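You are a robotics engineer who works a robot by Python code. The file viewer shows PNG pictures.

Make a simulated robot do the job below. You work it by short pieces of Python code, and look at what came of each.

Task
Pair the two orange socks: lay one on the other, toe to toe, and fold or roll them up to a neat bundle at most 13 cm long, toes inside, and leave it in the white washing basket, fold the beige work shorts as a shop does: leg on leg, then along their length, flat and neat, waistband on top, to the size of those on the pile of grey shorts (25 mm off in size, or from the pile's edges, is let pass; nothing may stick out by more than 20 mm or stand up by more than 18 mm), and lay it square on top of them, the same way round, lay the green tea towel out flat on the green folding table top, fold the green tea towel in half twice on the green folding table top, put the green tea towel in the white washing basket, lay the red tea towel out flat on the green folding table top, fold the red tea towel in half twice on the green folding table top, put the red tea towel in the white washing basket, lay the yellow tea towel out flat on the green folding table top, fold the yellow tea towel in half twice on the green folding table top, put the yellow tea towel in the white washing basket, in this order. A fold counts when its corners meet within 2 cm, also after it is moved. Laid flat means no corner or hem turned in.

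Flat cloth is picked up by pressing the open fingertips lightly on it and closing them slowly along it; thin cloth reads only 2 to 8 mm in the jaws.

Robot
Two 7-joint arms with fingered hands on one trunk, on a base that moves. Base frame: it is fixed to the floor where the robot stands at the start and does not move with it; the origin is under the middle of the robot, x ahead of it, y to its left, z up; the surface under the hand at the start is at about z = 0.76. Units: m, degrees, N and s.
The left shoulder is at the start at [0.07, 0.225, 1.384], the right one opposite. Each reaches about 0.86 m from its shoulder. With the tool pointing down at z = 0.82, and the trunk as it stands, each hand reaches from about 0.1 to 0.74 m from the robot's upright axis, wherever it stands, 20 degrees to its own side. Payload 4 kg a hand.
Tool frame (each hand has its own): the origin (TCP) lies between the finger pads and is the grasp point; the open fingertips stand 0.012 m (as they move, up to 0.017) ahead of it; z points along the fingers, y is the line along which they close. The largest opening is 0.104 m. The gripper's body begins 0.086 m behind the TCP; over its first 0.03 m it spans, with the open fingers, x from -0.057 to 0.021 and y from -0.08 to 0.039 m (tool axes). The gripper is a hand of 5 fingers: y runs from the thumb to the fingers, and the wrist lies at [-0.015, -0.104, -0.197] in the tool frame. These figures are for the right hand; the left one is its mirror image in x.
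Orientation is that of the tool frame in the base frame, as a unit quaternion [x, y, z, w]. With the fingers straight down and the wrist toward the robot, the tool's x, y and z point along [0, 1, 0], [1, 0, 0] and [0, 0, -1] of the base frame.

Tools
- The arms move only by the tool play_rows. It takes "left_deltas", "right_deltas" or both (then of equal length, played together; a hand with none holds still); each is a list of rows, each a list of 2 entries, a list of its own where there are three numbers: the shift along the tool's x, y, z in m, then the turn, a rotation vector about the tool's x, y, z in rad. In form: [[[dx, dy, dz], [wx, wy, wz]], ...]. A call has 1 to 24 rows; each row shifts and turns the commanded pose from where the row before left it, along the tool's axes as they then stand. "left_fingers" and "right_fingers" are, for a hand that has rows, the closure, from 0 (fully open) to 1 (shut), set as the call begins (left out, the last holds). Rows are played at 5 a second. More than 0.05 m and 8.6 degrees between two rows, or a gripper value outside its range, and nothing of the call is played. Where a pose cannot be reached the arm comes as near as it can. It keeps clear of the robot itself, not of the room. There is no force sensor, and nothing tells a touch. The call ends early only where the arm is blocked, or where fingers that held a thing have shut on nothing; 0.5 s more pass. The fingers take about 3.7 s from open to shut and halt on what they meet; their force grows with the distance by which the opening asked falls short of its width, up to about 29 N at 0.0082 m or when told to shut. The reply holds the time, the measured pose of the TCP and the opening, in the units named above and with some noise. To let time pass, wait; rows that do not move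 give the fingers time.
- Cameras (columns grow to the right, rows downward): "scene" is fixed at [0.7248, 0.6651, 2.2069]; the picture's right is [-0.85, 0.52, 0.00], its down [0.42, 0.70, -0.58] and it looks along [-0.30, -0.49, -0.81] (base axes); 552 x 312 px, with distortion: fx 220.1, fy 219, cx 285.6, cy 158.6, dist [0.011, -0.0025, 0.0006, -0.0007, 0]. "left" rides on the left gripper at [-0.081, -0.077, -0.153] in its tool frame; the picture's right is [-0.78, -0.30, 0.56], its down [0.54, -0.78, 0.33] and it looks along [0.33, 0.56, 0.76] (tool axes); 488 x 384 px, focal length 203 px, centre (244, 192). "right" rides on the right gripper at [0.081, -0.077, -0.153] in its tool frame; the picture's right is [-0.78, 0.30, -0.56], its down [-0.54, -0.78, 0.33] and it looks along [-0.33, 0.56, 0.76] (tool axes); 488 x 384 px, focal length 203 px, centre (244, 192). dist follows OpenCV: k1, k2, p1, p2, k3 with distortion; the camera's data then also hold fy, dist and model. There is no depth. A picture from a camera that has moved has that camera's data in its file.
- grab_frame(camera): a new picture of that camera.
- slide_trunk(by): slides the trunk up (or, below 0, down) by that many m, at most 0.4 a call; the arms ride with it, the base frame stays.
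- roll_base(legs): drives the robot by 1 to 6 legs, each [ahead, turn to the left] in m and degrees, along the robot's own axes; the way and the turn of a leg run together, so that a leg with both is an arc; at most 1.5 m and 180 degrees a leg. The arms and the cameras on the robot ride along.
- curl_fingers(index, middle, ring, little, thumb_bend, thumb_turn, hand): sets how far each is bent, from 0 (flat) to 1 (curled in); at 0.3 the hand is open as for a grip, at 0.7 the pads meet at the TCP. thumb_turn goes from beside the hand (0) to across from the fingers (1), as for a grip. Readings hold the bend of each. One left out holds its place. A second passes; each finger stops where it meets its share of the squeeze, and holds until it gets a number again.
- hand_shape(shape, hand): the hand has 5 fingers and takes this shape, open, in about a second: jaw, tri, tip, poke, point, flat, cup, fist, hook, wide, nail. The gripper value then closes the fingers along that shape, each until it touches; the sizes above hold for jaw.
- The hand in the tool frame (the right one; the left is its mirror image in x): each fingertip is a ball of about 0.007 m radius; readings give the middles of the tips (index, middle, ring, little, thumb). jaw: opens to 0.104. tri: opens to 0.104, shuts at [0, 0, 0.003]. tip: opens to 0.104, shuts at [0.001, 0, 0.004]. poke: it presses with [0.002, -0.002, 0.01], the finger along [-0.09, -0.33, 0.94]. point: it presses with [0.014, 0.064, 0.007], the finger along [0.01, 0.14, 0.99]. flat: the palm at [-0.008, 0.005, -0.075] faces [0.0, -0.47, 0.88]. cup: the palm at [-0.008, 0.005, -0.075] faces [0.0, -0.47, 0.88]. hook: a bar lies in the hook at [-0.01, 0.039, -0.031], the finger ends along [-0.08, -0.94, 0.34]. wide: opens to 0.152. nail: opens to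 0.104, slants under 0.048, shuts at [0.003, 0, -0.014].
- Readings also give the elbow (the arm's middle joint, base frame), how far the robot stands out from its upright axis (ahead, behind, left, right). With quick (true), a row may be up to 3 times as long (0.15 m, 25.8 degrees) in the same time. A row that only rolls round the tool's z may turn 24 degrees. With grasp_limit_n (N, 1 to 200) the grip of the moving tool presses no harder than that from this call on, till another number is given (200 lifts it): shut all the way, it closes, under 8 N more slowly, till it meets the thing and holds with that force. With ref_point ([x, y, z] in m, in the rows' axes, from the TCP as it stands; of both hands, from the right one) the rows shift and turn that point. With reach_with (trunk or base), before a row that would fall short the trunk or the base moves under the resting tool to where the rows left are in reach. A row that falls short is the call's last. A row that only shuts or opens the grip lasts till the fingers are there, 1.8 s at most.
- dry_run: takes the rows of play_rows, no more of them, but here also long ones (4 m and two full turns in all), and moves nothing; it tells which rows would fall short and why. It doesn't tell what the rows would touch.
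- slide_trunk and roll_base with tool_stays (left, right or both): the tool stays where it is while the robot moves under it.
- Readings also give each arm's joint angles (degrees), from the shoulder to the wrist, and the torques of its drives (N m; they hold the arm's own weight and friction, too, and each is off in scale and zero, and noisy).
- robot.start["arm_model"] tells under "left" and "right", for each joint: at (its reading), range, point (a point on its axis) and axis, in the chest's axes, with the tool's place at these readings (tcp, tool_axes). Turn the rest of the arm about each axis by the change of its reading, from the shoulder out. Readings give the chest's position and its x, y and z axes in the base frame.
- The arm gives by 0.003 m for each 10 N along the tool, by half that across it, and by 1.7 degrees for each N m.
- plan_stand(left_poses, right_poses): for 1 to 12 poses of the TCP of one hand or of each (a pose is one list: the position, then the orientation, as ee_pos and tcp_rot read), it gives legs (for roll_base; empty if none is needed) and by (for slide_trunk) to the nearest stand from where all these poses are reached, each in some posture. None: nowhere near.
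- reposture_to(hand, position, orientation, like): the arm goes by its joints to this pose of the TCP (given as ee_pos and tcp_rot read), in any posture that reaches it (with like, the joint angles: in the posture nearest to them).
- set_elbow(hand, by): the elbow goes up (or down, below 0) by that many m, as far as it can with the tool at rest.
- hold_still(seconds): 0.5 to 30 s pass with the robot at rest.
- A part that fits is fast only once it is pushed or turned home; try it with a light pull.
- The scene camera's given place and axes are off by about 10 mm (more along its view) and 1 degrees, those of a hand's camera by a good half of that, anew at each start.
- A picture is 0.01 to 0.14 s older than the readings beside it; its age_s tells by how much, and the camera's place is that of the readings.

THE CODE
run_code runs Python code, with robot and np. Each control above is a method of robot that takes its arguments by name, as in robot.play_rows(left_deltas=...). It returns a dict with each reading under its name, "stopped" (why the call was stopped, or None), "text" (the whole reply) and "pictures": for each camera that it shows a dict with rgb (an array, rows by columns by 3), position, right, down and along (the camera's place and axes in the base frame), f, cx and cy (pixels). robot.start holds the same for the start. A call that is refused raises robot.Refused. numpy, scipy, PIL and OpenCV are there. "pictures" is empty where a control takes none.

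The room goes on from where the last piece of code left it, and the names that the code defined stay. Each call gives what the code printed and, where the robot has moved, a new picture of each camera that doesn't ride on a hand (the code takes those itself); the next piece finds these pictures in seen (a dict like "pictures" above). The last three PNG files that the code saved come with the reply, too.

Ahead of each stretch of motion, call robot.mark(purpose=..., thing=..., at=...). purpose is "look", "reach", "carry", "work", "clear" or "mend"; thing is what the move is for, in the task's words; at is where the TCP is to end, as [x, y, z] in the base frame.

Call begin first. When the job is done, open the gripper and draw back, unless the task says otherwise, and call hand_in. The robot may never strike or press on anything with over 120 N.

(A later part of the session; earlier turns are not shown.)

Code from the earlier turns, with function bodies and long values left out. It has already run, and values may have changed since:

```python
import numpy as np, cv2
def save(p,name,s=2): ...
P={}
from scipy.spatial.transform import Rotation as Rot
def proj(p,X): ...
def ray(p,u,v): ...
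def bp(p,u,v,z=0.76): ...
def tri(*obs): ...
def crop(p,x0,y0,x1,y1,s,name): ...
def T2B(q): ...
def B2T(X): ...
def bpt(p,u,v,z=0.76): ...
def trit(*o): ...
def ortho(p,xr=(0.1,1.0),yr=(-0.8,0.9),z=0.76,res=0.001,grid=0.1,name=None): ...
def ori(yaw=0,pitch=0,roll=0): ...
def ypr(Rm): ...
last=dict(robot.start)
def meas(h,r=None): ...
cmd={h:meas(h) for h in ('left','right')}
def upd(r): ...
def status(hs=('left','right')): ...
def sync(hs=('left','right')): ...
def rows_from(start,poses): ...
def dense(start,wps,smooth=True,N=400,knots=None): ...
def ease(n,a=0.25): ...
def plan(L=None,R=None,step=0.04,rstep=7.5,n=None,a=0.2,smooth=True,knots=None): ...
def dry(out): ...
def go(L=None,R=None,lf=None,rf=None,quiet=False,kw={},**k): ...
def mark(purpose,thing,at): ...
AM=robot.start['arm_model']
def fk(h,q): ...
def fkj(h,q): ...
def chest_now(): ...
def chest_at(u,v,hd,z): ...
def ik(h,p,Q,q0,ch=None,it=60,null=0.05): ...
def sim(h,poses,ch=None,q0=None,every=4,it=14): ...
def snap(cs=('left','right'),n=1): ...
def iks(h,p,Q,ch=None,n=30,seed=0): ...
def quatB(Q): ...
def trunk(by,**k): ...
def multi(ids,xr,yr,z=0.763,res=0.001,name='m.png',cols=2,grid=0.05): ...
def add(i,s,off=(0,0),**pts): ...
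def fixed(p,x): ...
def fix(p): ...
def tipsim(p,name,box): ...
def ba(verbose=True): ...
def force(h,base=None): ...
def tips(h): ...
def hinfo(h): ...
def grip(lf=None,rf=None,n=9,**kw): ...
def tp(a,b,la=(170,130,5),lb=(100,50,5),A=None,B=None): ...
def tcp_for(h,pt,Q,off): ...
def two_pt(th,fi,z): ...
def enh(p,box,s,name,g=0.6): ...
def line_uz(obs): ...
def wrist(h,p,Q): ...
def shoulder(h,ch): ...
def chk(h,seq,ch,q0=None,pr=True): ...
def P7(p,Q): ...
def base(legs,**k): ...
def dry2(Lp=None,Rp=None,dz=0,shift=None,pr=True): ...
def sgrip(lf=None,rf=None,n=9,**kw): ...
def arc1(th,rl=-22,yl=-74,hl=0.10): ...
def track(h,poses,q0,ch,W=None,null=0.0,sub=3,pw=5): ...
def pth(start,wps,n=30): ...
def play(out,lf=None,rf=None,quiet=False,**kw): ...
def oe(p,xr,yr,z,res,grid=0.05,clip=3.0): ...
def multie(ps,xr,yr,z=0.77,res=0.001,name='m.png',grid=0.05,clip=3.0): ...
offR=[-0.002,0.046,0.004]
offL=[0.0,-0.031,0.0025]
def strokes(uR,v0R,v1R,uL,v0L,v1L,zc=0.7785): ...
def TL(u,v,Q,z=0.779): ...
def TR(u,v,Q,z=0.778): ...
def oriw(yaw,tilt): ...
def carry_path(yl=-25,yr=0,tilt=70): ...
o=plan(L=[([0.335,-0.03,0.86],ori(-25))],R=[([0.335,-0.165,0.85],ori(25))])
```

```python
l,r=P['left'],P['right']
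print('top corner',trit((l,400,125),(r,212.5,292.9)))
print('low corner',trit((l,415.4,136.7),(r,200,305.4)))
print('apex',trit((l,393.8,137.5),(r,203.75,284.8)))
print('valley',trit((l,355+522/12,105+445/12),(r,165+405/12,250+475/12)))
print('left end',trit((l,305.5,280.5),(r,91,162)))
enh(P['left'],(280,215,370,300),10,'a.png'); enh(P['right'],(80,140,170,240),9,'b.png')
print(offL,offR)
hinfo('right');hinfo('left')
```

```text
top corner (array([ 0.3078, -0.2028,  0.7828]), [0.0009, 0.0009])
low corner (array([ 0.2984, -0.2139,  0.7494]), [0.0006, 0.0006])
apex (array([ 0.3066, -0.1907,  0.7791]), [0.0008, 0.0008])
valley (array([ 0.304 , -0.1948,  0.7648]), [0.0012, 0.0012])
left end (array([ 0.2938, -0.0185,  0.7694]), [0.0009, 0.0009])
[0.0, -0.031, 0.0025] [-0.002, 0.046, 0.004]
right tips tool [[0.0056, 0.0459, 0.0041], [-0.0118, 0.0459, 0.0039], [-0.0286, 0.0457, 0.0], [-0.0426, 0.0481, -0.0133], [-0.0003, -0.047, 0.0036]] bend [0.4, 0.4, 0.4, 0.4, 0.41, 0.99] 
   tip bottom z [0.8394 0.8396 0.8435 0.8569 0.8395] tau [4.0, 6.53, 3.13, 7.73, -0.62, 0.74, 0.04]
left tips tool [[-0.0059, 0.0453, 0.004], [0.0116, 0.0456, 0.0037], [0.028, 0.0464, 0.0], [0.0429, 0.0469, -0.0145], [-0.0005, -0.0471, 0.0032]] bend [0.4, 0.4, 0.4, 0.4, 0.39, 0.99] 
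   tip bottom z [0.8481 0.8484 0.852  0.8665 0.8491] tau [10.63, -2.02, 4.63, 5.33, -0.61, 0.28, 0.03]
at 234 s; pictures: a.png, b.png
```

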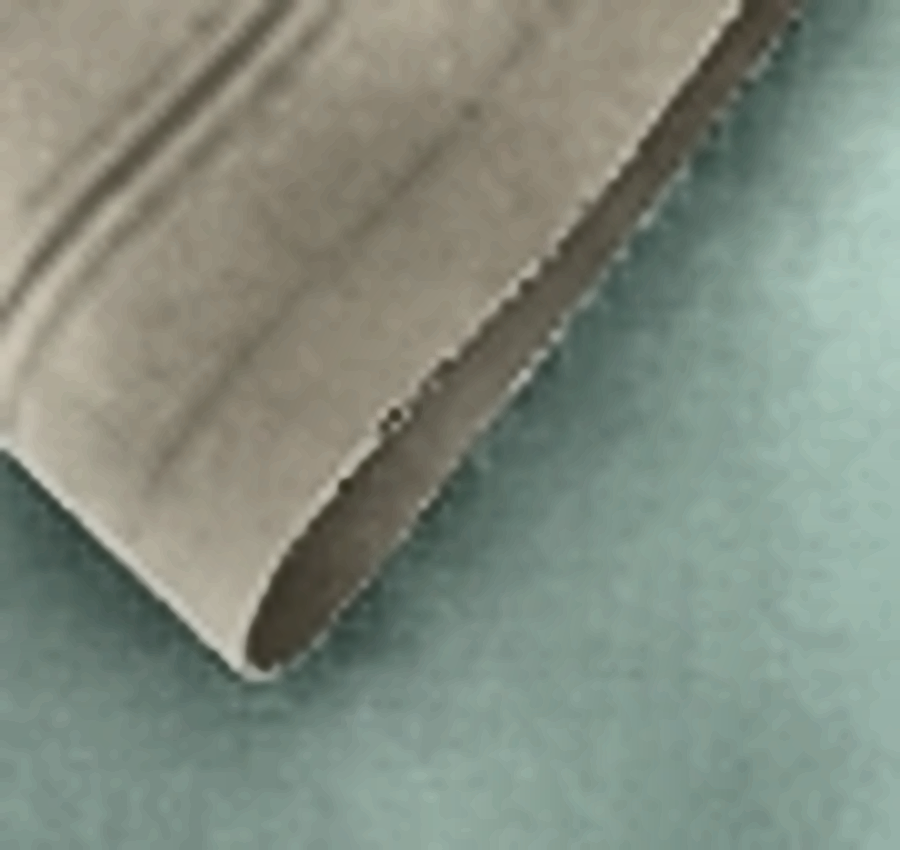

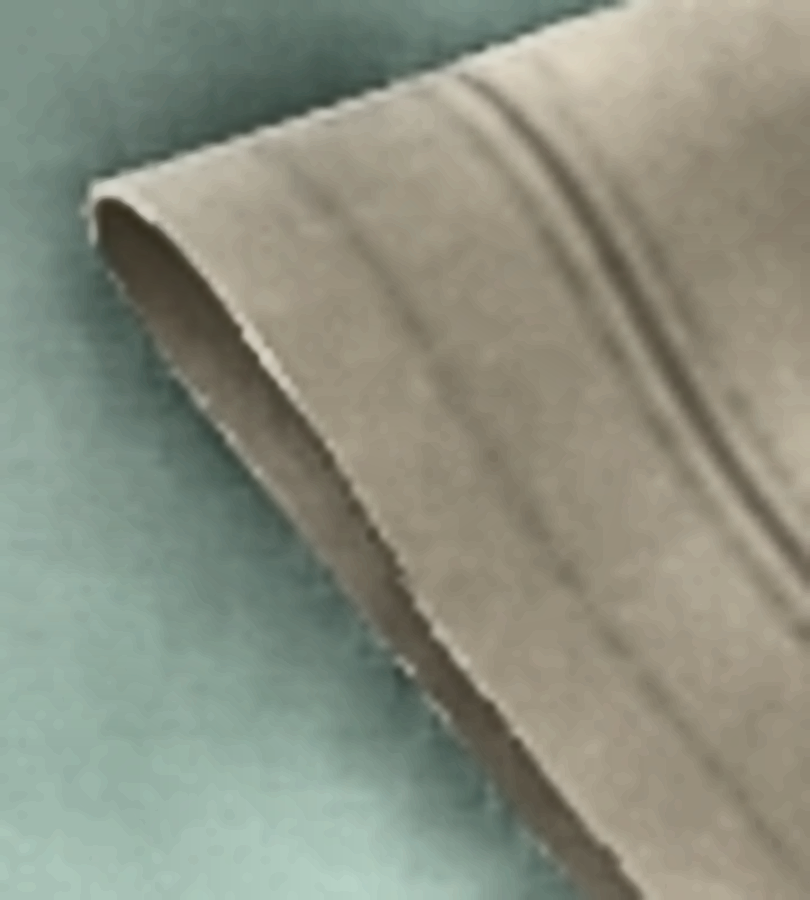

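```python
QL=ori(-12,0,-8); QR=ori(12,0,8); Qs=ori(25,5,8)
thR=np.array([-0.0003,-0.047,0.0036])
tauL0=np.array(last['left_joint torques']); tauR0=np.array(last['right_joint torques'])
def TH(u,v,z,Q=Qs): return (tcp_for('right',[u,v,z],Q,thR),Q)
pL=np.array([0.3475,-0.043,0.7725])
mark('work','beige work shorts',TH(0.306,-0.222,0.775)[0])
o=plan(L=[(pL+[0,0,0.03],QL),(pL+[0,0,0.002],QL)],R=[TH(0.306,-0.172,0.80),TH(0.306,-0.168,0.776)],step=0.025)
dry(o); play(o)
print('F',force('left',tauL0).round(1),force('right',tauR0).round(1))
go(R=[TH(0.306,-0.174,0.7715),TH(0.306,-0.205,0.7712),TH(0.306,-0.216,0.773),TH(0.304,-0.222,0.80)],step=0.009,n=None)
snap(('left','right'),3)
save(P['left'],'l.png',2); save(P['right'],'r.png',2)
```

```text
every row is in reach
left fingertips at the last pose, as now bent (base frame): [[0.365, -0.154, 0.771], [0.373, -0.139, 0.769], [0.382, -0.123, 0.77], [0.389, -0.108, 0.782], [0.285, -0.107, 0.771]]
right fingertips at the last pose, as now bent (base frame): [[0.346, -0.215, 0.784], [0.349, -0.232, 0.782], [0.352, -0.249, 0.783], [0.356, -0.265, 0.795], [0.256, -0.238, 0.776]]
left T [ 0.3487 -0.0431  0.7759] ypr [-11.9   0.2  -8. ] err mm [ 1.2 -0.1  1.4] gap 0.0784 elbow [0.265 0.331 0.958] q [32.0, 14.3, -90.4, 110.6, -3.9, -82.8, 85.1]
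right T [ 0.3485 -0.1483  0.7836] ypr [25.   4.7  7.8] err mm [ 0.3  0.2 -0.1] gap 0.077 elbow [ 0.119 -0.483  1.098] q [7.0, 68.4, -61.6, 127.9, 1.5, -34.5, 63.1]
 t 235.2 base [0.0354, 0.0334, -14.3] chest [0.0221 0.0431 1.2333] stopped None
F [-1.7 -1.7 -6.4] [ 1.   0.7 -0.9]
right T [ 0.3469 -0.2021  0.8074] ypr [25.   4.7  7.8] err mm [ 0.6  0.4 -0.3] gap 0.0788 elbow [ 0.108 -0.504  1.162] q [4.3, 80.3, -57.9, 129.2, 2.4, -25.1, 67.5]
 t 238.3 base [0.0354, 0.0334, -14.3] chest [0.0223 0.0432 1.2332] stopped None
at 238 s; pictures: scene, l.png, r.png
```

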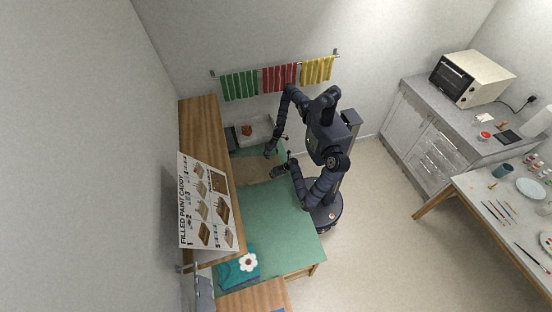

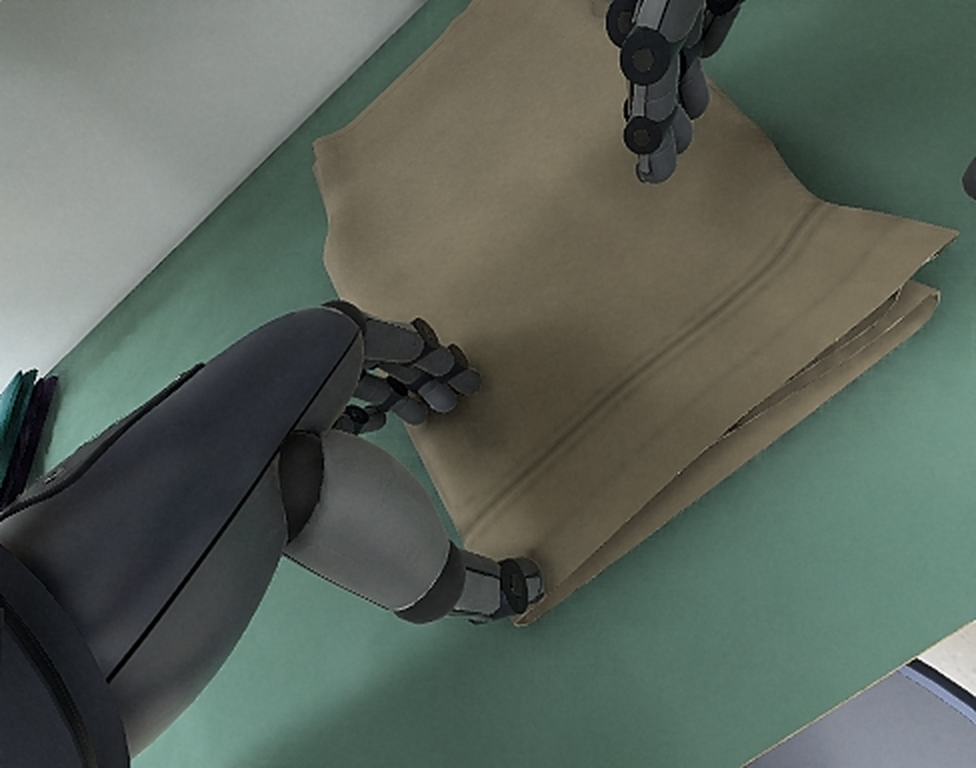

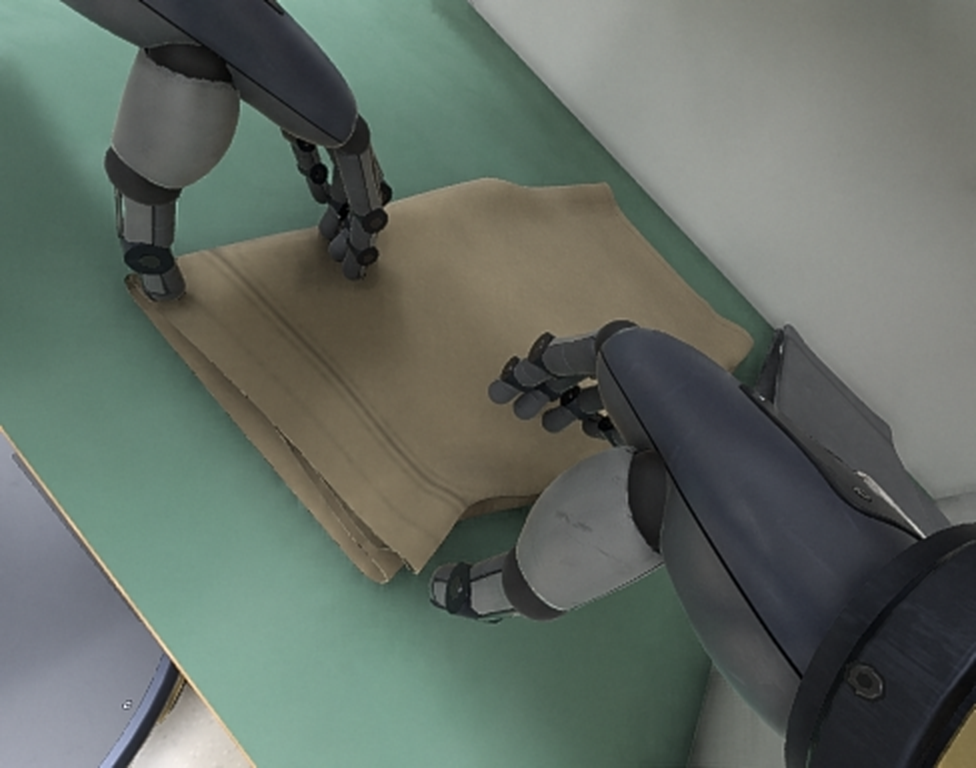

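```python
enh(P['left'],(390,85,488,183),9,'a.png'); enh(P['right'],(150,230,240,305),10,'b.png')
multie([P['left'],P['right']],(0.24,0.60),(-0.33,0.05),z=0.766,res=0.0006,name='m.png')
hinfo('left')
```

```text
left tips tool [[-0.0059, 0.0453, 0.004], [0.0111, 0.0457, 0.0043], [0.028, 0.0464, 0.0], [0.0429, 0.0469, -0.0145], [0.0003, -0.0473, 0.0018]] bend [0.4, 0.4, 0.4, 0.4, 0.42, 0.99] 
   tip bottom z [0.7661 0.7634 0.7653 0.7776 0.7669] tau [7.83, -1.34, 2.98, 3.97, -0.09, 0.03, 0.03]
at 238 s; pictures: a.png, b.png, m.png
```

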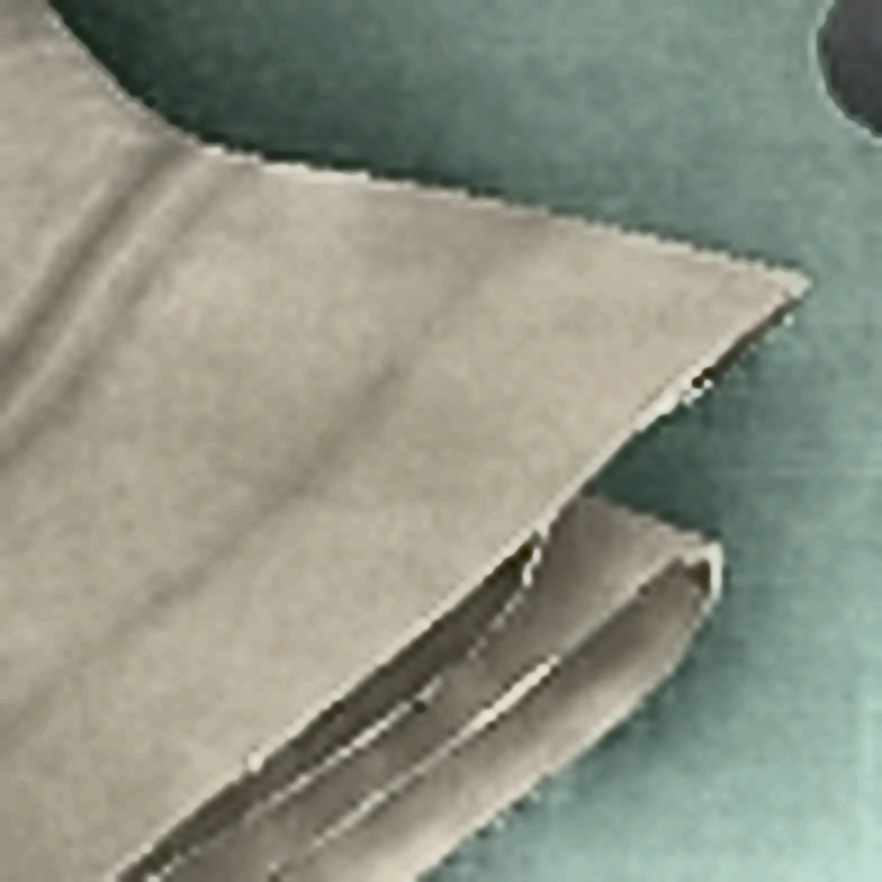

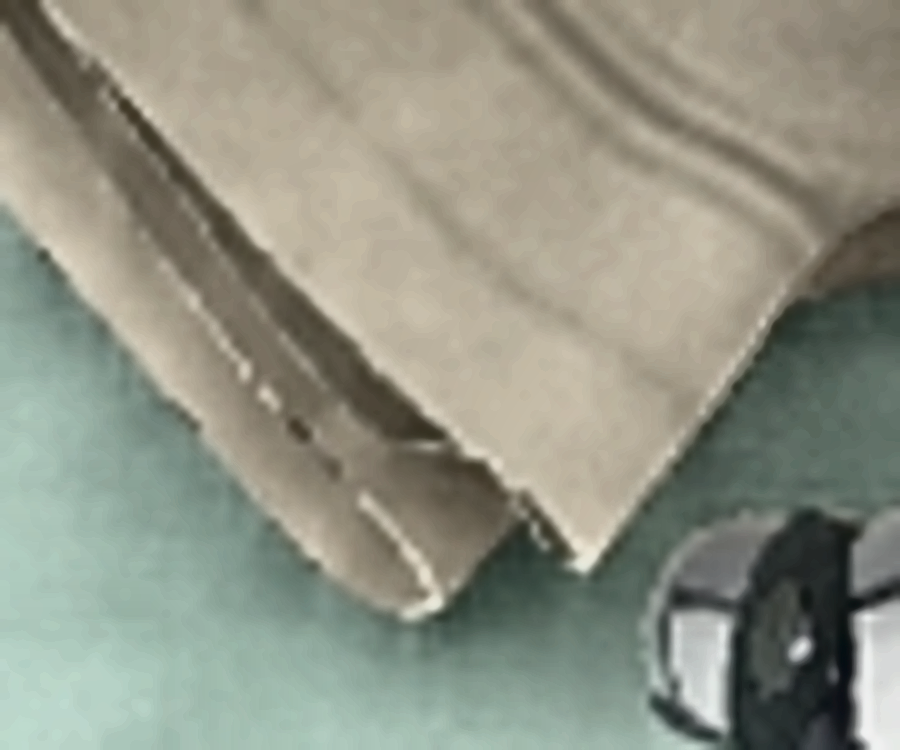

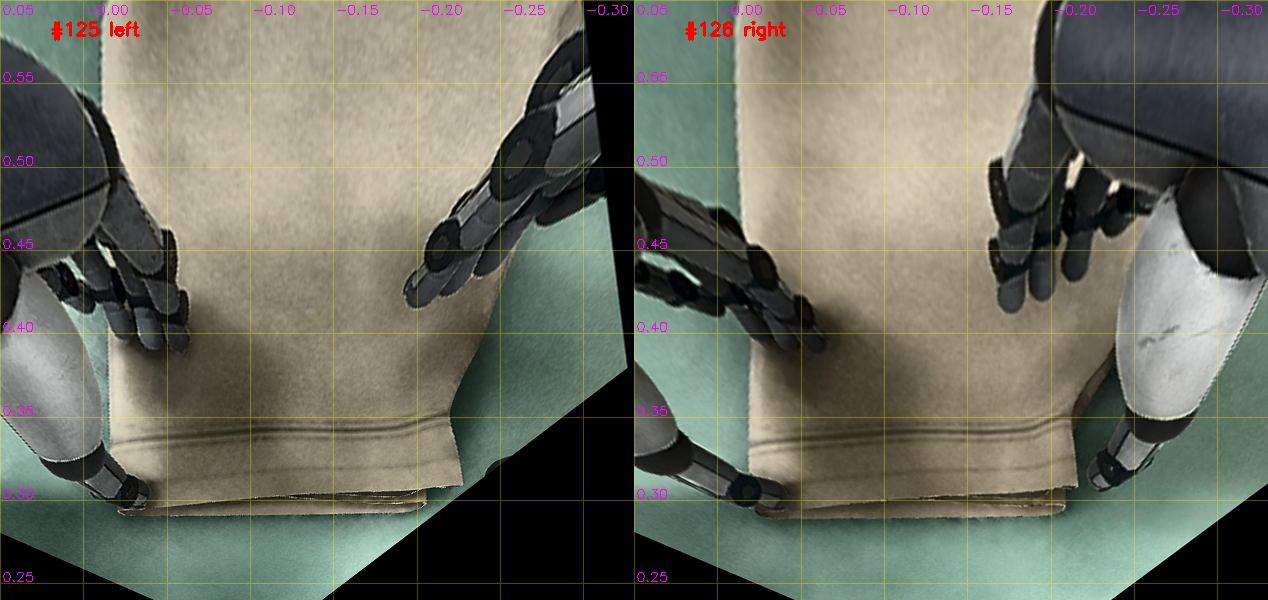

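```python
pR=np.array([0.347,-0.177,0.7735]); pL=np.array([0.3475,-0.043,0.7735])
mark('reach','beige work shorts',pR)
go(R=[(pR+[0,-0.004,0.016],QR),(pR,QR)],L=[(pL,QL)],step=0.012)
print('F',force('left',tauL0).round(1),force('right',tauR0).round(1))
sgrip(1.0,1.0,n=16); status(); hinfo('left'); hinfo('right')
snap(('left','right'),2)
save(P['left'],'l.png',2); save(P['right'],'r.png',2)
```

```text
left T [ 0.3486 -0.0433  0.7756] ypr [-11.9   0.5  -7.9] err mm [ 1.1 -0.3  2.1] gap 0.079 elbow [0.265 0.33  0.958] q [31.9, 14.3, -90.5, 110.5, -4.3, -82.8, 85.2]
right T [ 0.348  -0.1768  0.7753] ypr [11.9  0.1  7.7] err mm [1.  0.2 1.8] gap 0.078 elbow [ 0.11  -0.482  1.096] q [2.9, 68.3, -57.4, 128.2, 1.0, -43.3, 72.6]
 t 240.4 base [0.0354, 0.0334, -14.3] chest [0.0216 0.0434 1.2333] stopped None
F [-1.7 -2.  -7.7] [ 0.9  1.1 -5.9]
left T [ 0.348  -0.0446  0.7759] ypr [-12.    0.1  -8.1] err mm [ 0.5 -1.6  2.4] gap 0.0122 elbow [0.265 0.33  0.957] q [31.9, 14.2, -90.4, 110.5, -3.8, -82.7, 85.1]
right T [ 0.3477 -0.176   0.7754] ypr [12.   0.1  7.9] err mm [0.7 1.  1.9] gap 0.0086 elbow [ 0.11  -0.482  1.096] q [3.0, 68.3, -57.5, 128.2, 1.1, -43.2, 72.5]
 t 246.9 base [0.0354, 0.0334, -14.3] chest [0.0218 0.0433 1.2332] stopped None
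left tips tool [[-0.0075, 0.0073, 0.0046], [0.0114, 0.029, 0.0033], [0.0277, 0.0119, 0.0003], [0.0428, 0.0127, -0.0121], [-0.0011, -0.0087, 0.0021]] bend [0.65, 0.54, 0.66, 0.67, 0.68, 1.0] 
   tip bottom z [0.7654 0.7641 0.7647 0.7748 0.767 ] tau [7.8, 0.26, 2.99, 2.94, -0.15, -0.51, -0.11]
right tips tool [[0.0075, 0.0059, 0.0056], [-0.0113, 0.0258, 0.0016], [-0.0275, 0.013, 0.001], [-0.0438, 0.0137, -0.0117], [-0.0041, -0.0003, 0.0003]] bend [0.66, 0.57, 0.66, 0.67, 0.72, 1.0] 
   tip bottom z [0.7639 0.7653 0.7637 0.774  0.7675] tau [3.1, 6.68, 2.42, 4.76, -0.26, -0.13, -0.09]
at 247 s; pictures: scene, l.png, r.png
```

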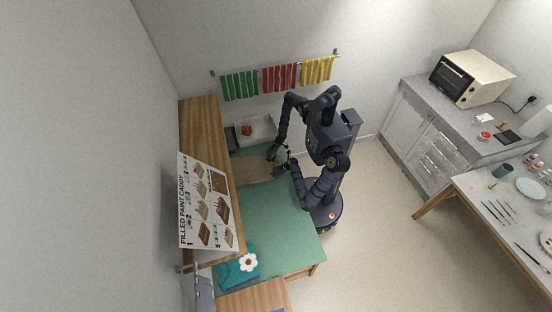

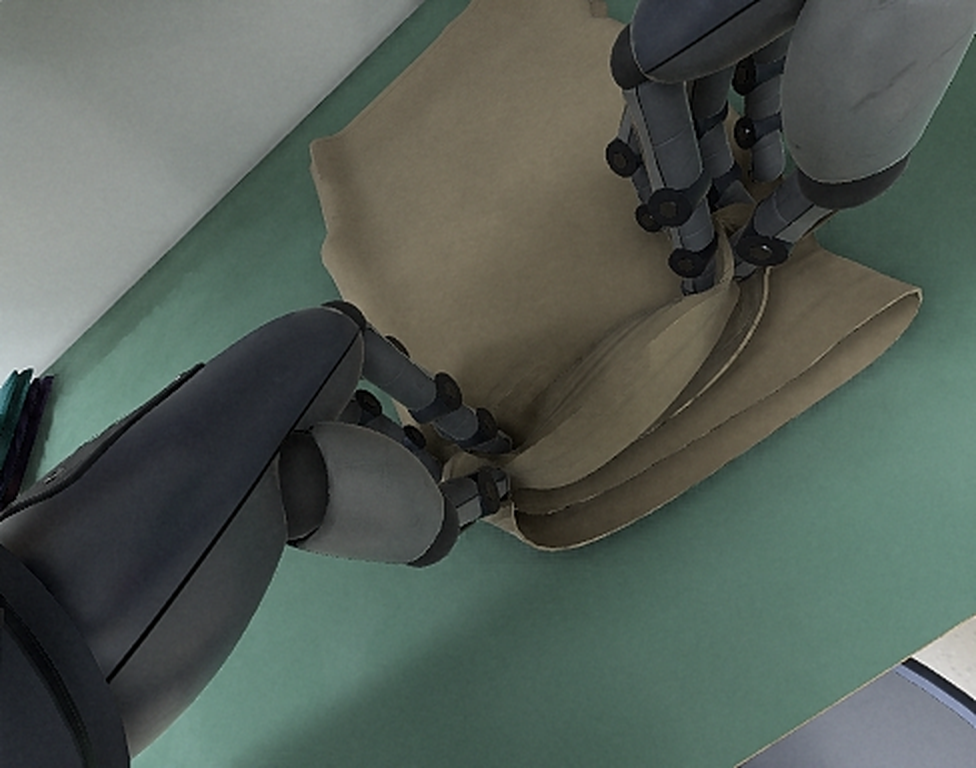

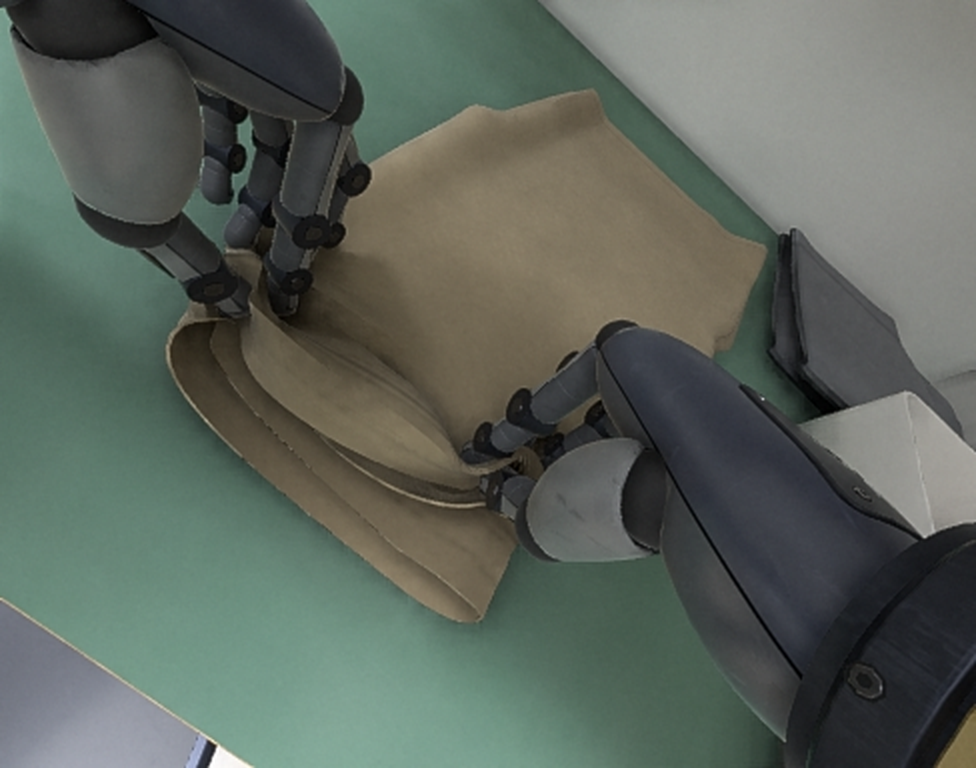

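```python
snap(('left','right'),4)
multie([P['left'],P['right']],(0.24,0.85),(-0.38,0.05),z=0.766,res=0.0007,name='m.png')
enh(P['left'],(200,80,480,290),4,'a.png'); enh(P['right'],(70,110,290,320),4,'b.png')
```

```text
at 247 s; pictures: m.png, a.png, b.png
```

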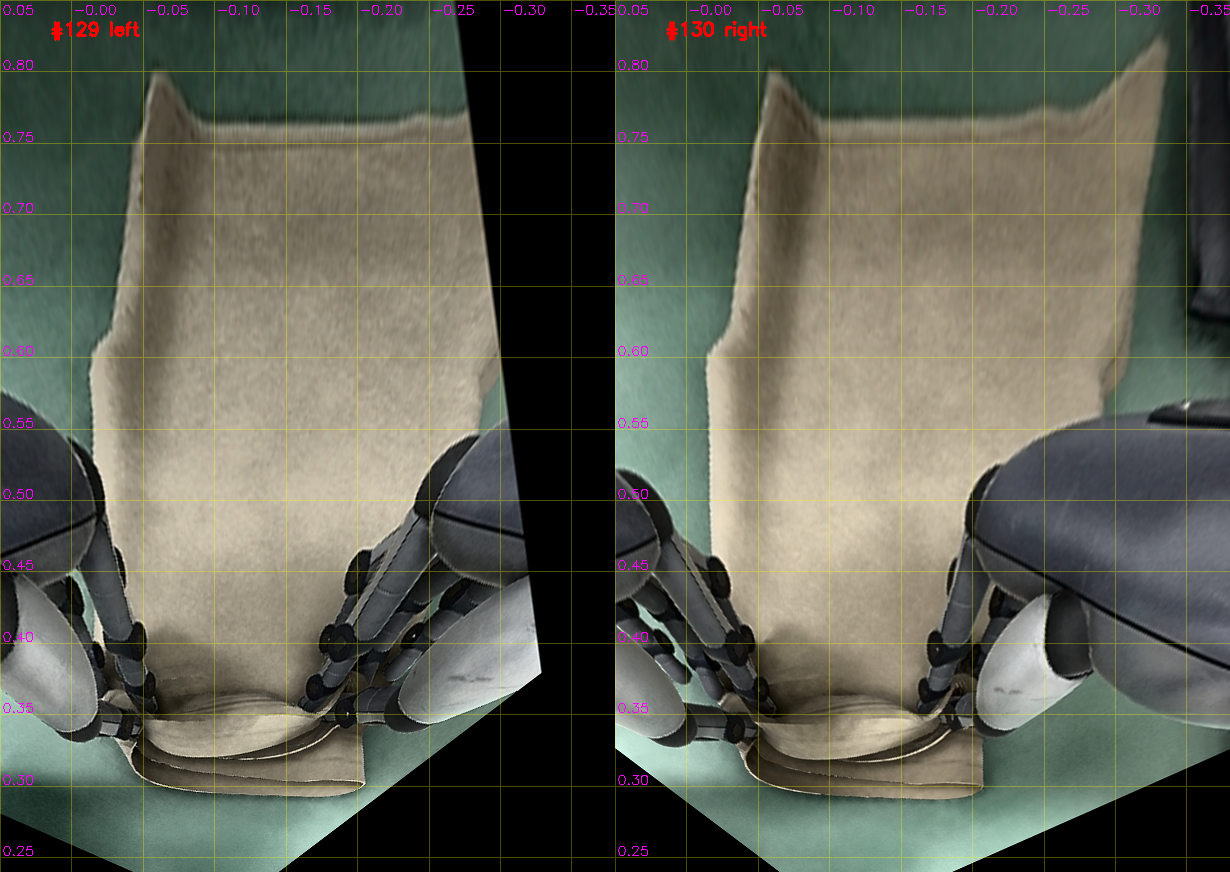

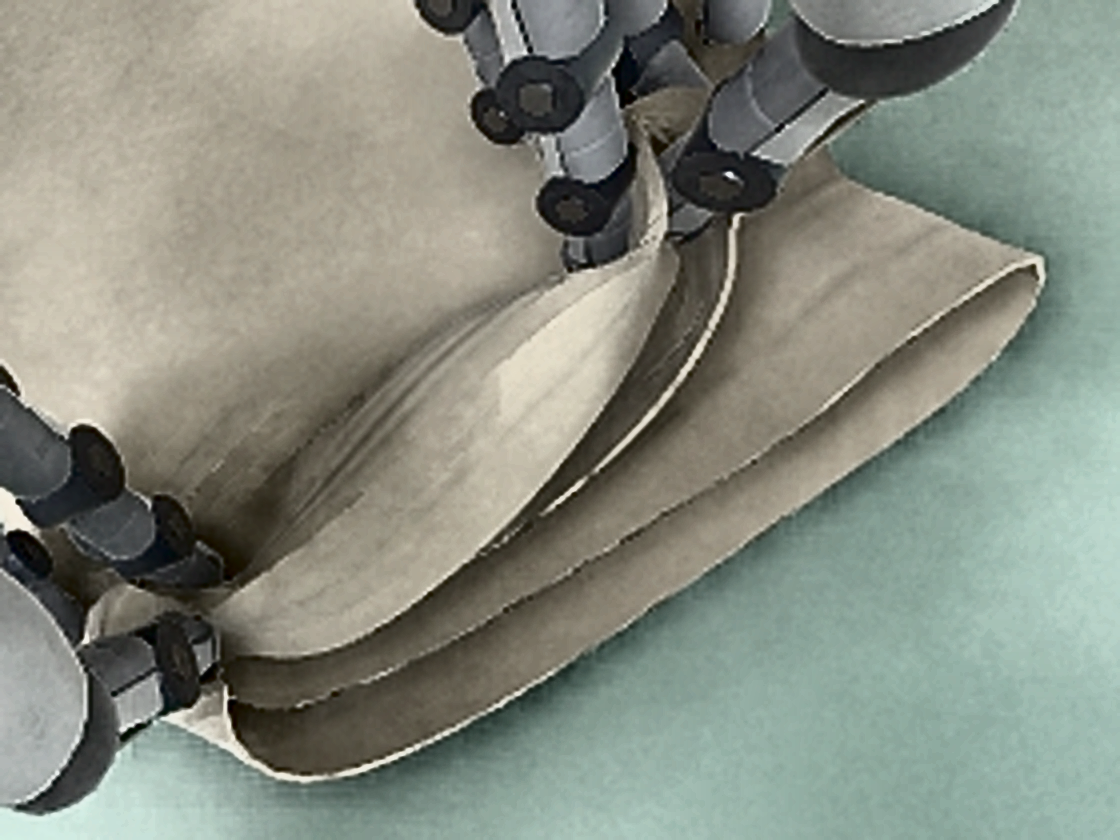

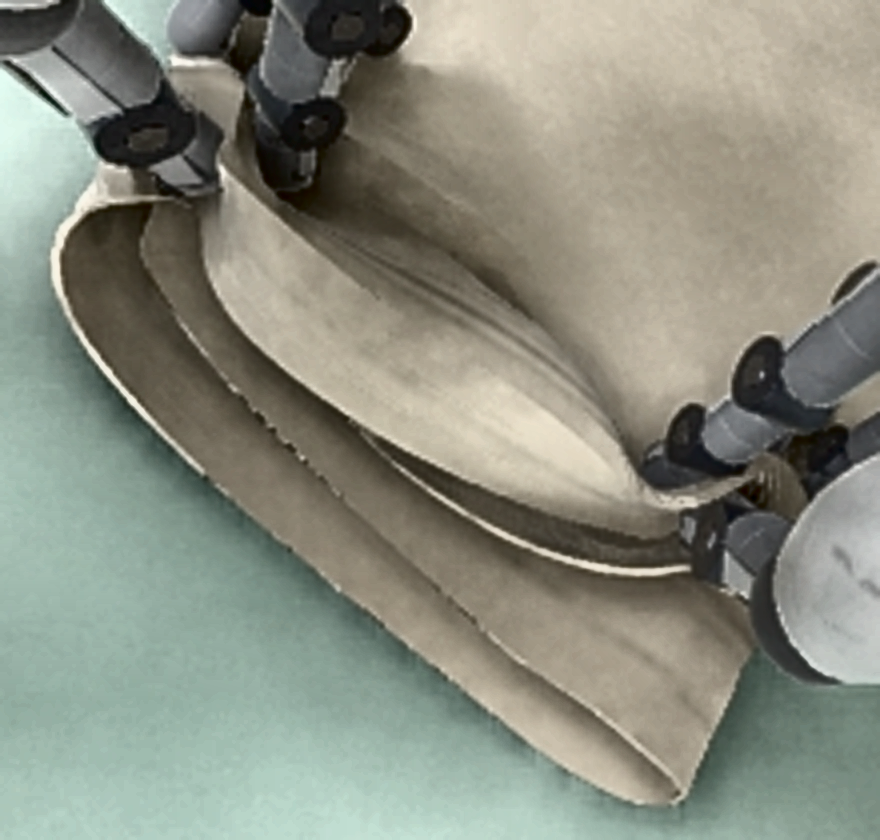

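```python
thR25=np.array([-0.0003,-0.047,0.0036]); thL25=np.array([0.0003,-0.047,0.0036])
def THR(u,v,z,Q,off=thR25): return (tcp_for('right',[u,v,z],Q,off),Q)
def THL(u,v,z,Q,off=thL25): return (tcp_for('left',[u,v,z],Q,off),Q)
ch=chest_now()
for pt,yw in ((55,15),(55,30),(45,15),(45,30)):
    Qe=ori(yw,pt,0)
    Rp=pth(cmd['right'],[([0.335,-0.185,0.81],ori(12,10,5)),THR(0.285,-0.12,0.772,Qe),THR(0.335,-0.12,0.772,Qe),THR(0.33,-0.18,0.772,Qe)],24)
    Lp=pth(cmd['left'],[([0.35,-0.045,0.80],QL),([0.365,-0.05,0.87],QL)],8); Lp+= [Lp[-1]]*16
    print(pt,yw); dry2(Lp,Rp)
    o=track('right',Rp,last['right_joint angles'],ch)
    for i in (11,17,23): print('    e %.3f'%o[i][2],o[i][0].round(0),'elb',o[i][1][3].round(3),'wr',o[i][1][5].round(3))
```

```text
55 15
   every row is in reach
    e 0.000 [-25.  59. -54. 125. -83. -51. 114.] elb [ 0.025 -0.458  1.064] wr [ 0.123 -0.208  0.907]
    e 0.000 [ -23.   50.  -59.  112. -111.  -62.  128.] elb [ 0.011 -0.422  1.021] wr [ 0.098 -0.185  0.84 ]
    e 0.000 [ -20.   57.  -55.  110. -107.  -60.  137.] elb [ 0.037 -0.45   1.048] wr [ 0.143 -0.245  0.84 ]
55 30
   every row is in reach
    e 0.000 [-25.  64. -52. 124. -89. -42. 123.] elb [ 0.036 -0.471  1.083] wr [ 0.136 -0.236  0.906]
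    e 0.000 [ -20.   57.  -59.  111. -121.  -53.  142.] elb [ 0.034 -0.448  1.046] wr [ 0.121 -0.231  0.841]
    e 0.000 [ -15.   63.  -57.  107. -121.  -54.  153.] elb [ 0.059 -0.468  1.072] wr [ 0.166 -0.292  0.84 ]
45 15
   every row is in reach
    e 0.000 [-23.  60. -54. 128. -72. -49. 106.] elb [ 0.033 -0.458  1.062] wr [ 0.137 -0.202  0.92 ]
    e 0.000 [-22.  52. -57. 119. -94. -53. 117.] elb [ 0.021 -0.43   1.027] wr [ 0.126 -0.182  0.873]
    e 0.000 [-20.  60. -53. 117. -93. -51. 127.] elb [ 0.042 -0.46   1.062] wr [ 0.157 -0.242  0.873]
45 30
   every row is in reach
    e 0.000 [-22.  64. -52. 127. -76. -39. 112.] elb [ 0.042 -0.471  1.082] wr [ 0.149 -0.228  0.921]
    e 0.000 [ -20.   59.  -56.  118. -106.  -42.  130.] elb [ 0.039 -0.455  1.055] wr [ 0.142 -0.224  0.873]
    e 0.000 [ -15.   66.  -55.  114. -108.  -42.  144.] elb [ 0.063 -0.477  1.088] wr [ 0.179 -0.284  0.873]
at 247 s; pictures: scene
```

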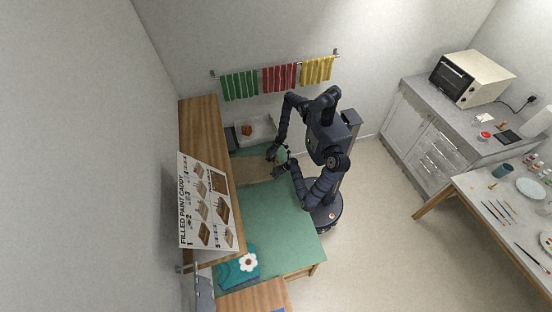

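```python
mark('mend','beige work shorts',pR)
sgrip(None,0.25,n=12)
cmd['right']=(pR.copy(),QR) if np.linalg.norm(cmd['right'][0]-pR)<1e-6 else cmd['right']
Qe=ori(15,52,0)
mark('reach','beige work shorts',THR(0.283,-0.125,0.773,Qe)[0])
o=plan(R=[([0.345,-0.18,0.80],ori(12,3,7)),([0.325,-0.17,0.82],ori(14,28,3)),THR(0.278,-0.125,0.775,Qe)],
       L=[([0.349,-0.044,0.79],QL),([0.355,-0.047,0.83],QL),([0.362,-0.052,0.868],QL)],step=0.02,rstep=6)
dry(o); play(o)
snap(('left','right'),3)
save(P['left'],'l.png',2); save(P['right'],'r.png',2)
```

```text
every row is in reach
left fingertips at the last pose, as now bent (base frame): [[0.342, -0.151, 0.864], [0.369, -0.143, 0.864], [0.362, -0.12, 0.864], [0.37, -0.106, 0.874], [0.331, -0.138, 0.866]]
right fingertips at the last pose, as now bent (base frame): [[0.291, -0.183, 0.84], [0.295, -0.199, 0.847], [0.288, -0.216, 0.842], [0.279, -0.232, 0.85], [0.243, -0.189, 0.779]]
left T [ 0.3632 -0.0519  0.8679] ypr [-12.   -0.1  -8. ] err mm [ 1.2  0.1 -0.1] gap 0.0076 elbow [0.298 0.309 0.977] q [38.3, 10.5, -83.7, 119.8, 5.3, -96.2, 80.5]
right T [ 0.3044 -0.1174  0.8136] ypr [14.9 52.   0.1] err mm [ 1.3  0.5 -0.7] gap 0.0776 elbow [ 0.013 -0.43   1.03 ] q [-24.1, 51.7, -59.3, 114.5, -107.3, -60.9, 125.6]
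 t 253.0 base [0.0354, 0.0334, -14.3] chest [0.023  0.043  1.2328] stopped None
at 253 s; pictures: scene, l.png, r.png
```

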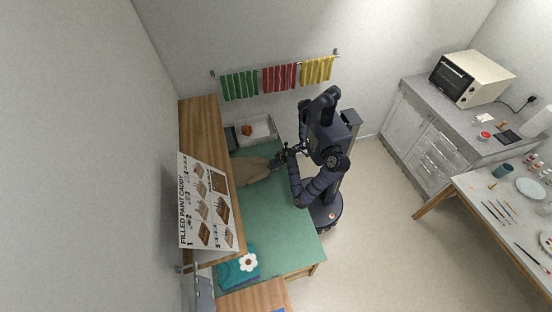

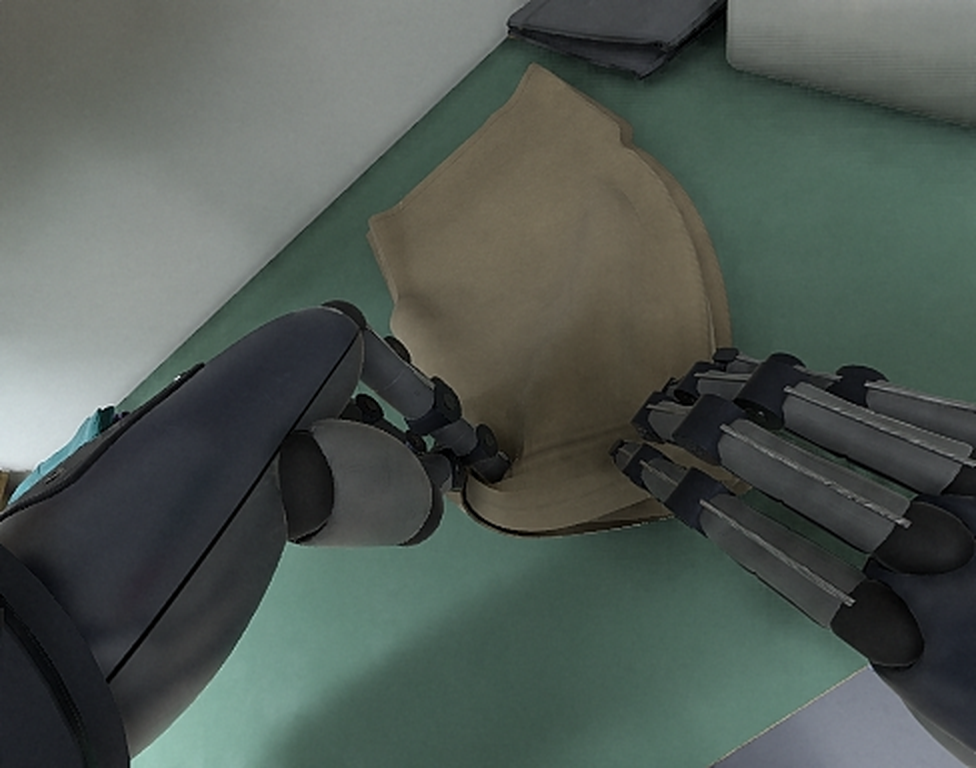

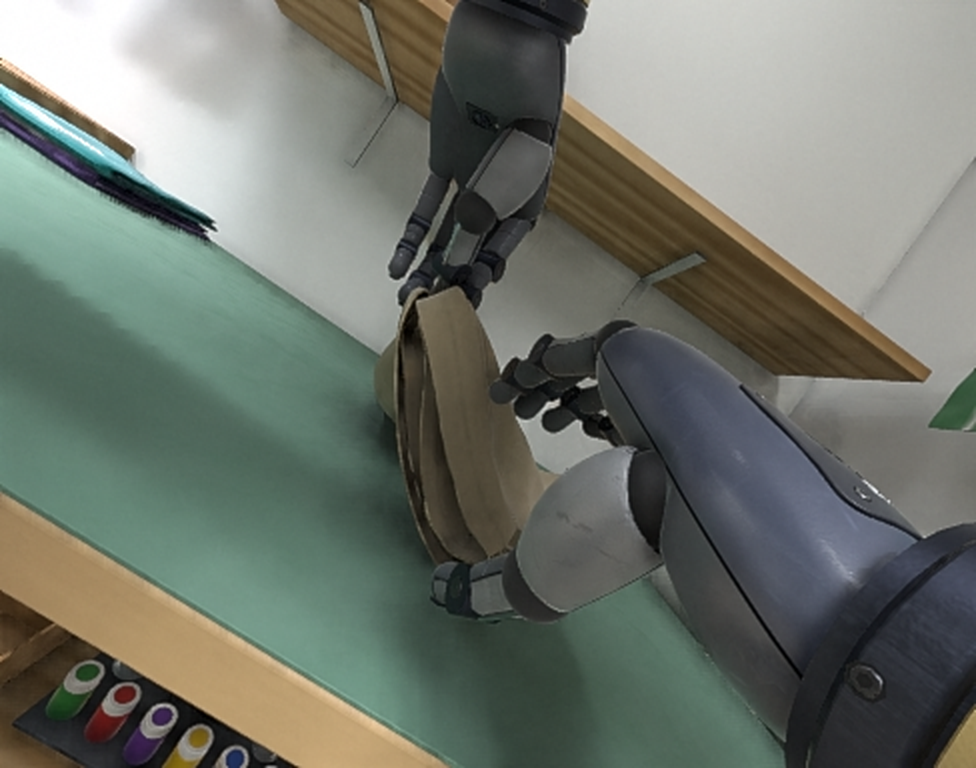

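```python
def curve3d(pa,ptsa,pb,ptsb):
    "points of curve a matched with polyline b by least ray distance"
    B=np.array(ptsb,float); t=np.linspace(0,len(B)-1,200); Bd=np.stack([np.interp(t,np.arange(len(B)),B[:,k]) for k in range(2)],1)
    for a in ptsa:
        rs=[trit((pa,a[0],a[1]),(pb,b[0],b[1])) for b in Bd]; k=int(np.argmin([r[1][0] for r in rs])); print(np.round(a),Bd[k].round(),rs[k][0].round(3),rs[k][1][0])
l,r=P['left'],P['right']
curve3d(r,np.array([(400,330),(395,400),(402,470),(412,503),(420,525),(437,560)])/2,l,np.array([(463,480),(470,512),(500,531),(540,537),(600,533),(670,519),(720,500)])/2)
enh(r,(170,130,300,310),5,'a.png'); enh(l,(210,160,400,290),5,'b.png')
multie([l],(0.24,0.85),(-0.38,0.05),z=0.766,res=0.0007,name='m.png')
```

```text
[200. 165.] [258. 267.] [ 0.341 -0.042  0.843] 0.0001
[198. 200.] [291. 267.] [ 0.33  -0.062  0.812] 0.0001
[201. 235.] [319. 263.] [ 0.323 -0.085  0.787] 0.0001
[206. 252.] [333. 260.] [ 0.319 -0.098  0.778] 0.0001
[210. 262.] [342. 257.] [ 0.317 -0.107  0.772] 0.0001
[218. 280.] [357. 251.] [ 0.314 -0.124  0.763] 0.0001
at 253 s; pictures: a.png, b.png, m.png
```

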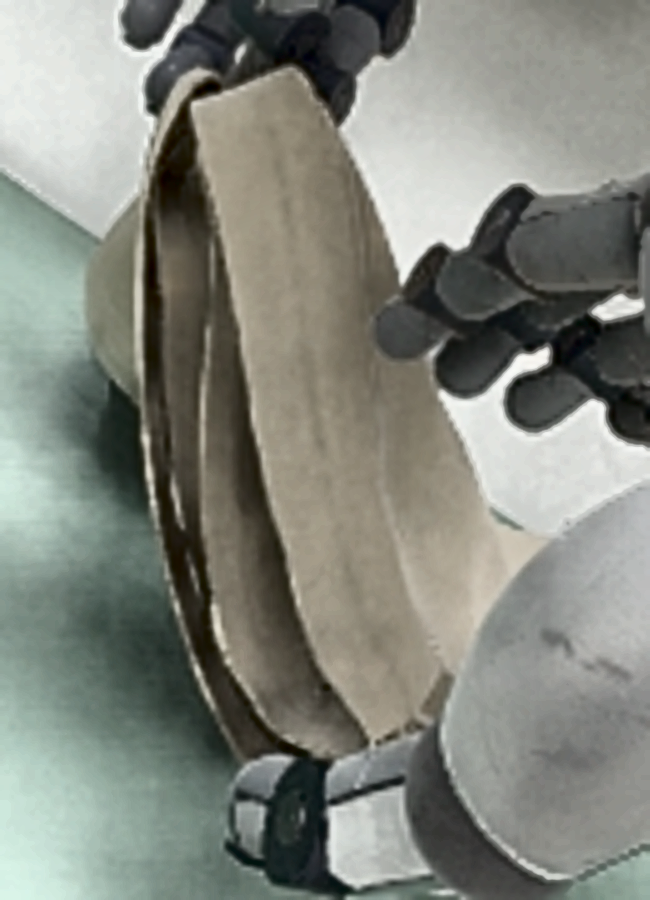

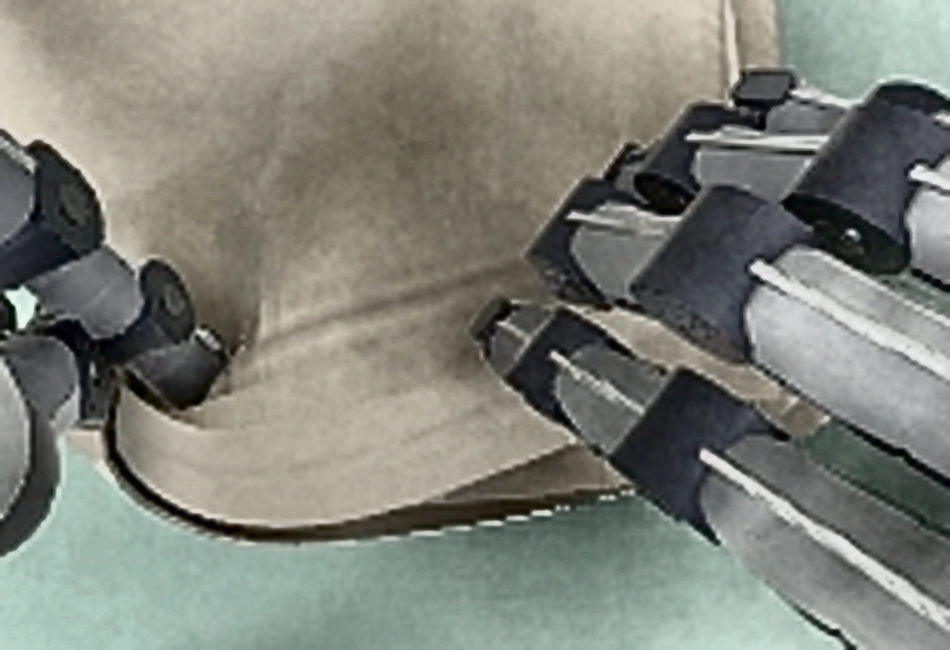

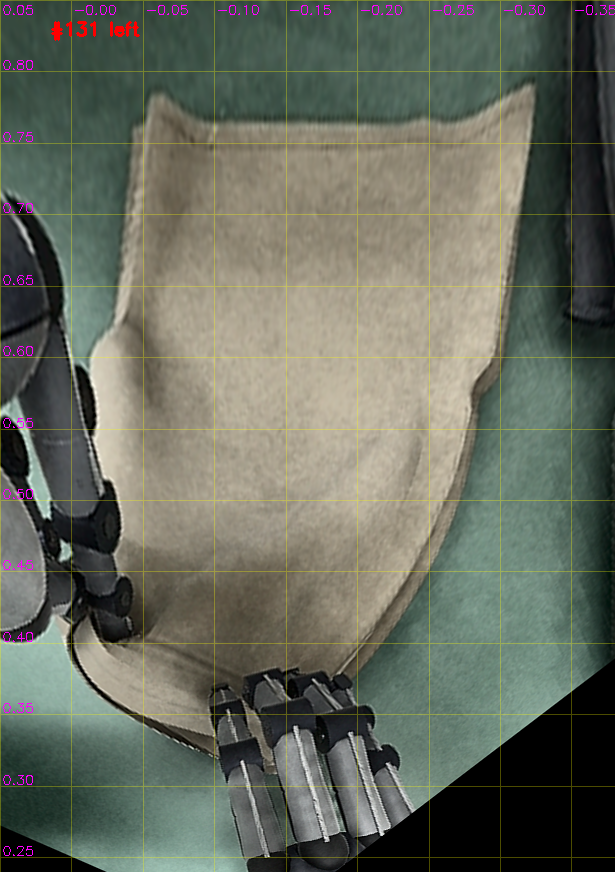

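```python
RX=lambda a: Rot.from_euler('x',a,degrees=True).as_matrix()
Qa=RX(35)@ori(5,52,0); Qb=RX(20)@ori(8,52,0); Qc=RX(8)@ori(8,52,0)
mark('reach','beige work shorts',THR(0.35,-0.165,0.773,Qc)[0])
o1=plan(R=[THR(0.295,-0.075,0.776,Qa),THR(0.325,-0.068,0.7735,Qa),THR(0.352,-0.078,0.7725,Qa),THR(0.355,-0.12,0.7725,Qb),THR(0.351,-0.158,0.773,Qc)],step=0.014,rstep=6)
print(len(o1['right']))
dry2(None,o1['right'])
o=track('right',o1['right'],last['right_joint angles'],chest_now())
for i in range(0,len(o),3): print('    e %.3f'%o[i][2],o[i][0].round(0),'elb',o[i][1][3].round(3),'wr',o[i][1][5].round(3))
```

```text
47
   every row is in reach
    e 0.000 [ -24.   52.  -59.  115. -107.  -61.  126.] elb [ 0.012 -0.431  1.031] wr [ 0.095 -0.189  0.853]
    e 0.000 [ -24.   52.  -59.  114. -108.  -62.  127.] elb [ 0.012 -0.43   1.03 ] wr [ 0.094 -0.189  0.852]
    e 0.000 [ -24.   51.  -60.  114. -108.  -63.  131.] elb [ 0.012 -0.428  1.027] wr [ 0.094 -0.187  0.849]
    e 0.000 [ -24.   50.  -60.  113. -108.  -64.  136.] elb [ 0.011 -0.423  1.022] wr [ 0.093 -0.183  0.844]
    e 0.000 [ -23.   48.  -60.  111. -108.  -66.  141.] elb [ 0.01  -0.417  1.016] wr [ 0.093 -0.176  0.839]
    e 0.000 [ -23.   47.  -60.  110. -107.  -67.  146.] elb [ 0.009 -0.41   1.009] wr [ 0.095 -0.168  0.834]
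    e 0.000 [ -22.   45.  -61.  109. -107.  -68.  151.] elb [ 0.009 -0.402  1.001] wr [ 0.097 -0.159  0.829]
    e 0.000 [ -21.   43.  -61.  108. -106.  -69.  155.] elb [ 0.009 -0.394  0.993] wr [ 0.101 -0.15   0.824]
    e 0.000 [ -19.   41.  -60.  106. -104.  -67.  156.] elb [ 0.017 -0.384  0.982] wr [ 0.122 -0.14   0.82 ]
    e 0.000 [ -15.   40.  -58.  105. -101.  -63.  157.] elb [ 0.034 -0.383  0.977] wr [ 0.159 -0.147  0.819]
    e 0.000 [ -15.   43.  -57.  106. -100.  -62.  153.] elb [ 0.037 -0.394  0.985] wr [ 0.163 -0.161  0.822]
    e 0.000 [ -15.   45.  -57.  107. -100.  -61.  149.] elb [ 0.038 -0.405  0.995] wr [ 0.165 -0.175  0.828]
    e 0.000 [ -16.   48.  -56.  109. -100.  -60.  144.] elb [ 0.039 -0.415  1.005] wr [ 0.165 -0.189  0.834]
    e 0.000 [-17.  50. -55. 110. -99. -60. 140.] elb [ 0.038 -0.424  1.014] wr [ 0.164 -0.199  0.84 ]
    e 0.000 [-18.  51. -55. 111. -99. -60. 137.] elb [ 0.038 -0.429  1.02 ] wr [ 0.162 -0.207  0.843]
    e 0.000 [-18.  52. -54. 111. -98. -60. 135.] elb [ 0.037 -0.432  1.023] wr [ 0.161 -0.21   0.845]
at 253 s; pictures: scene
```

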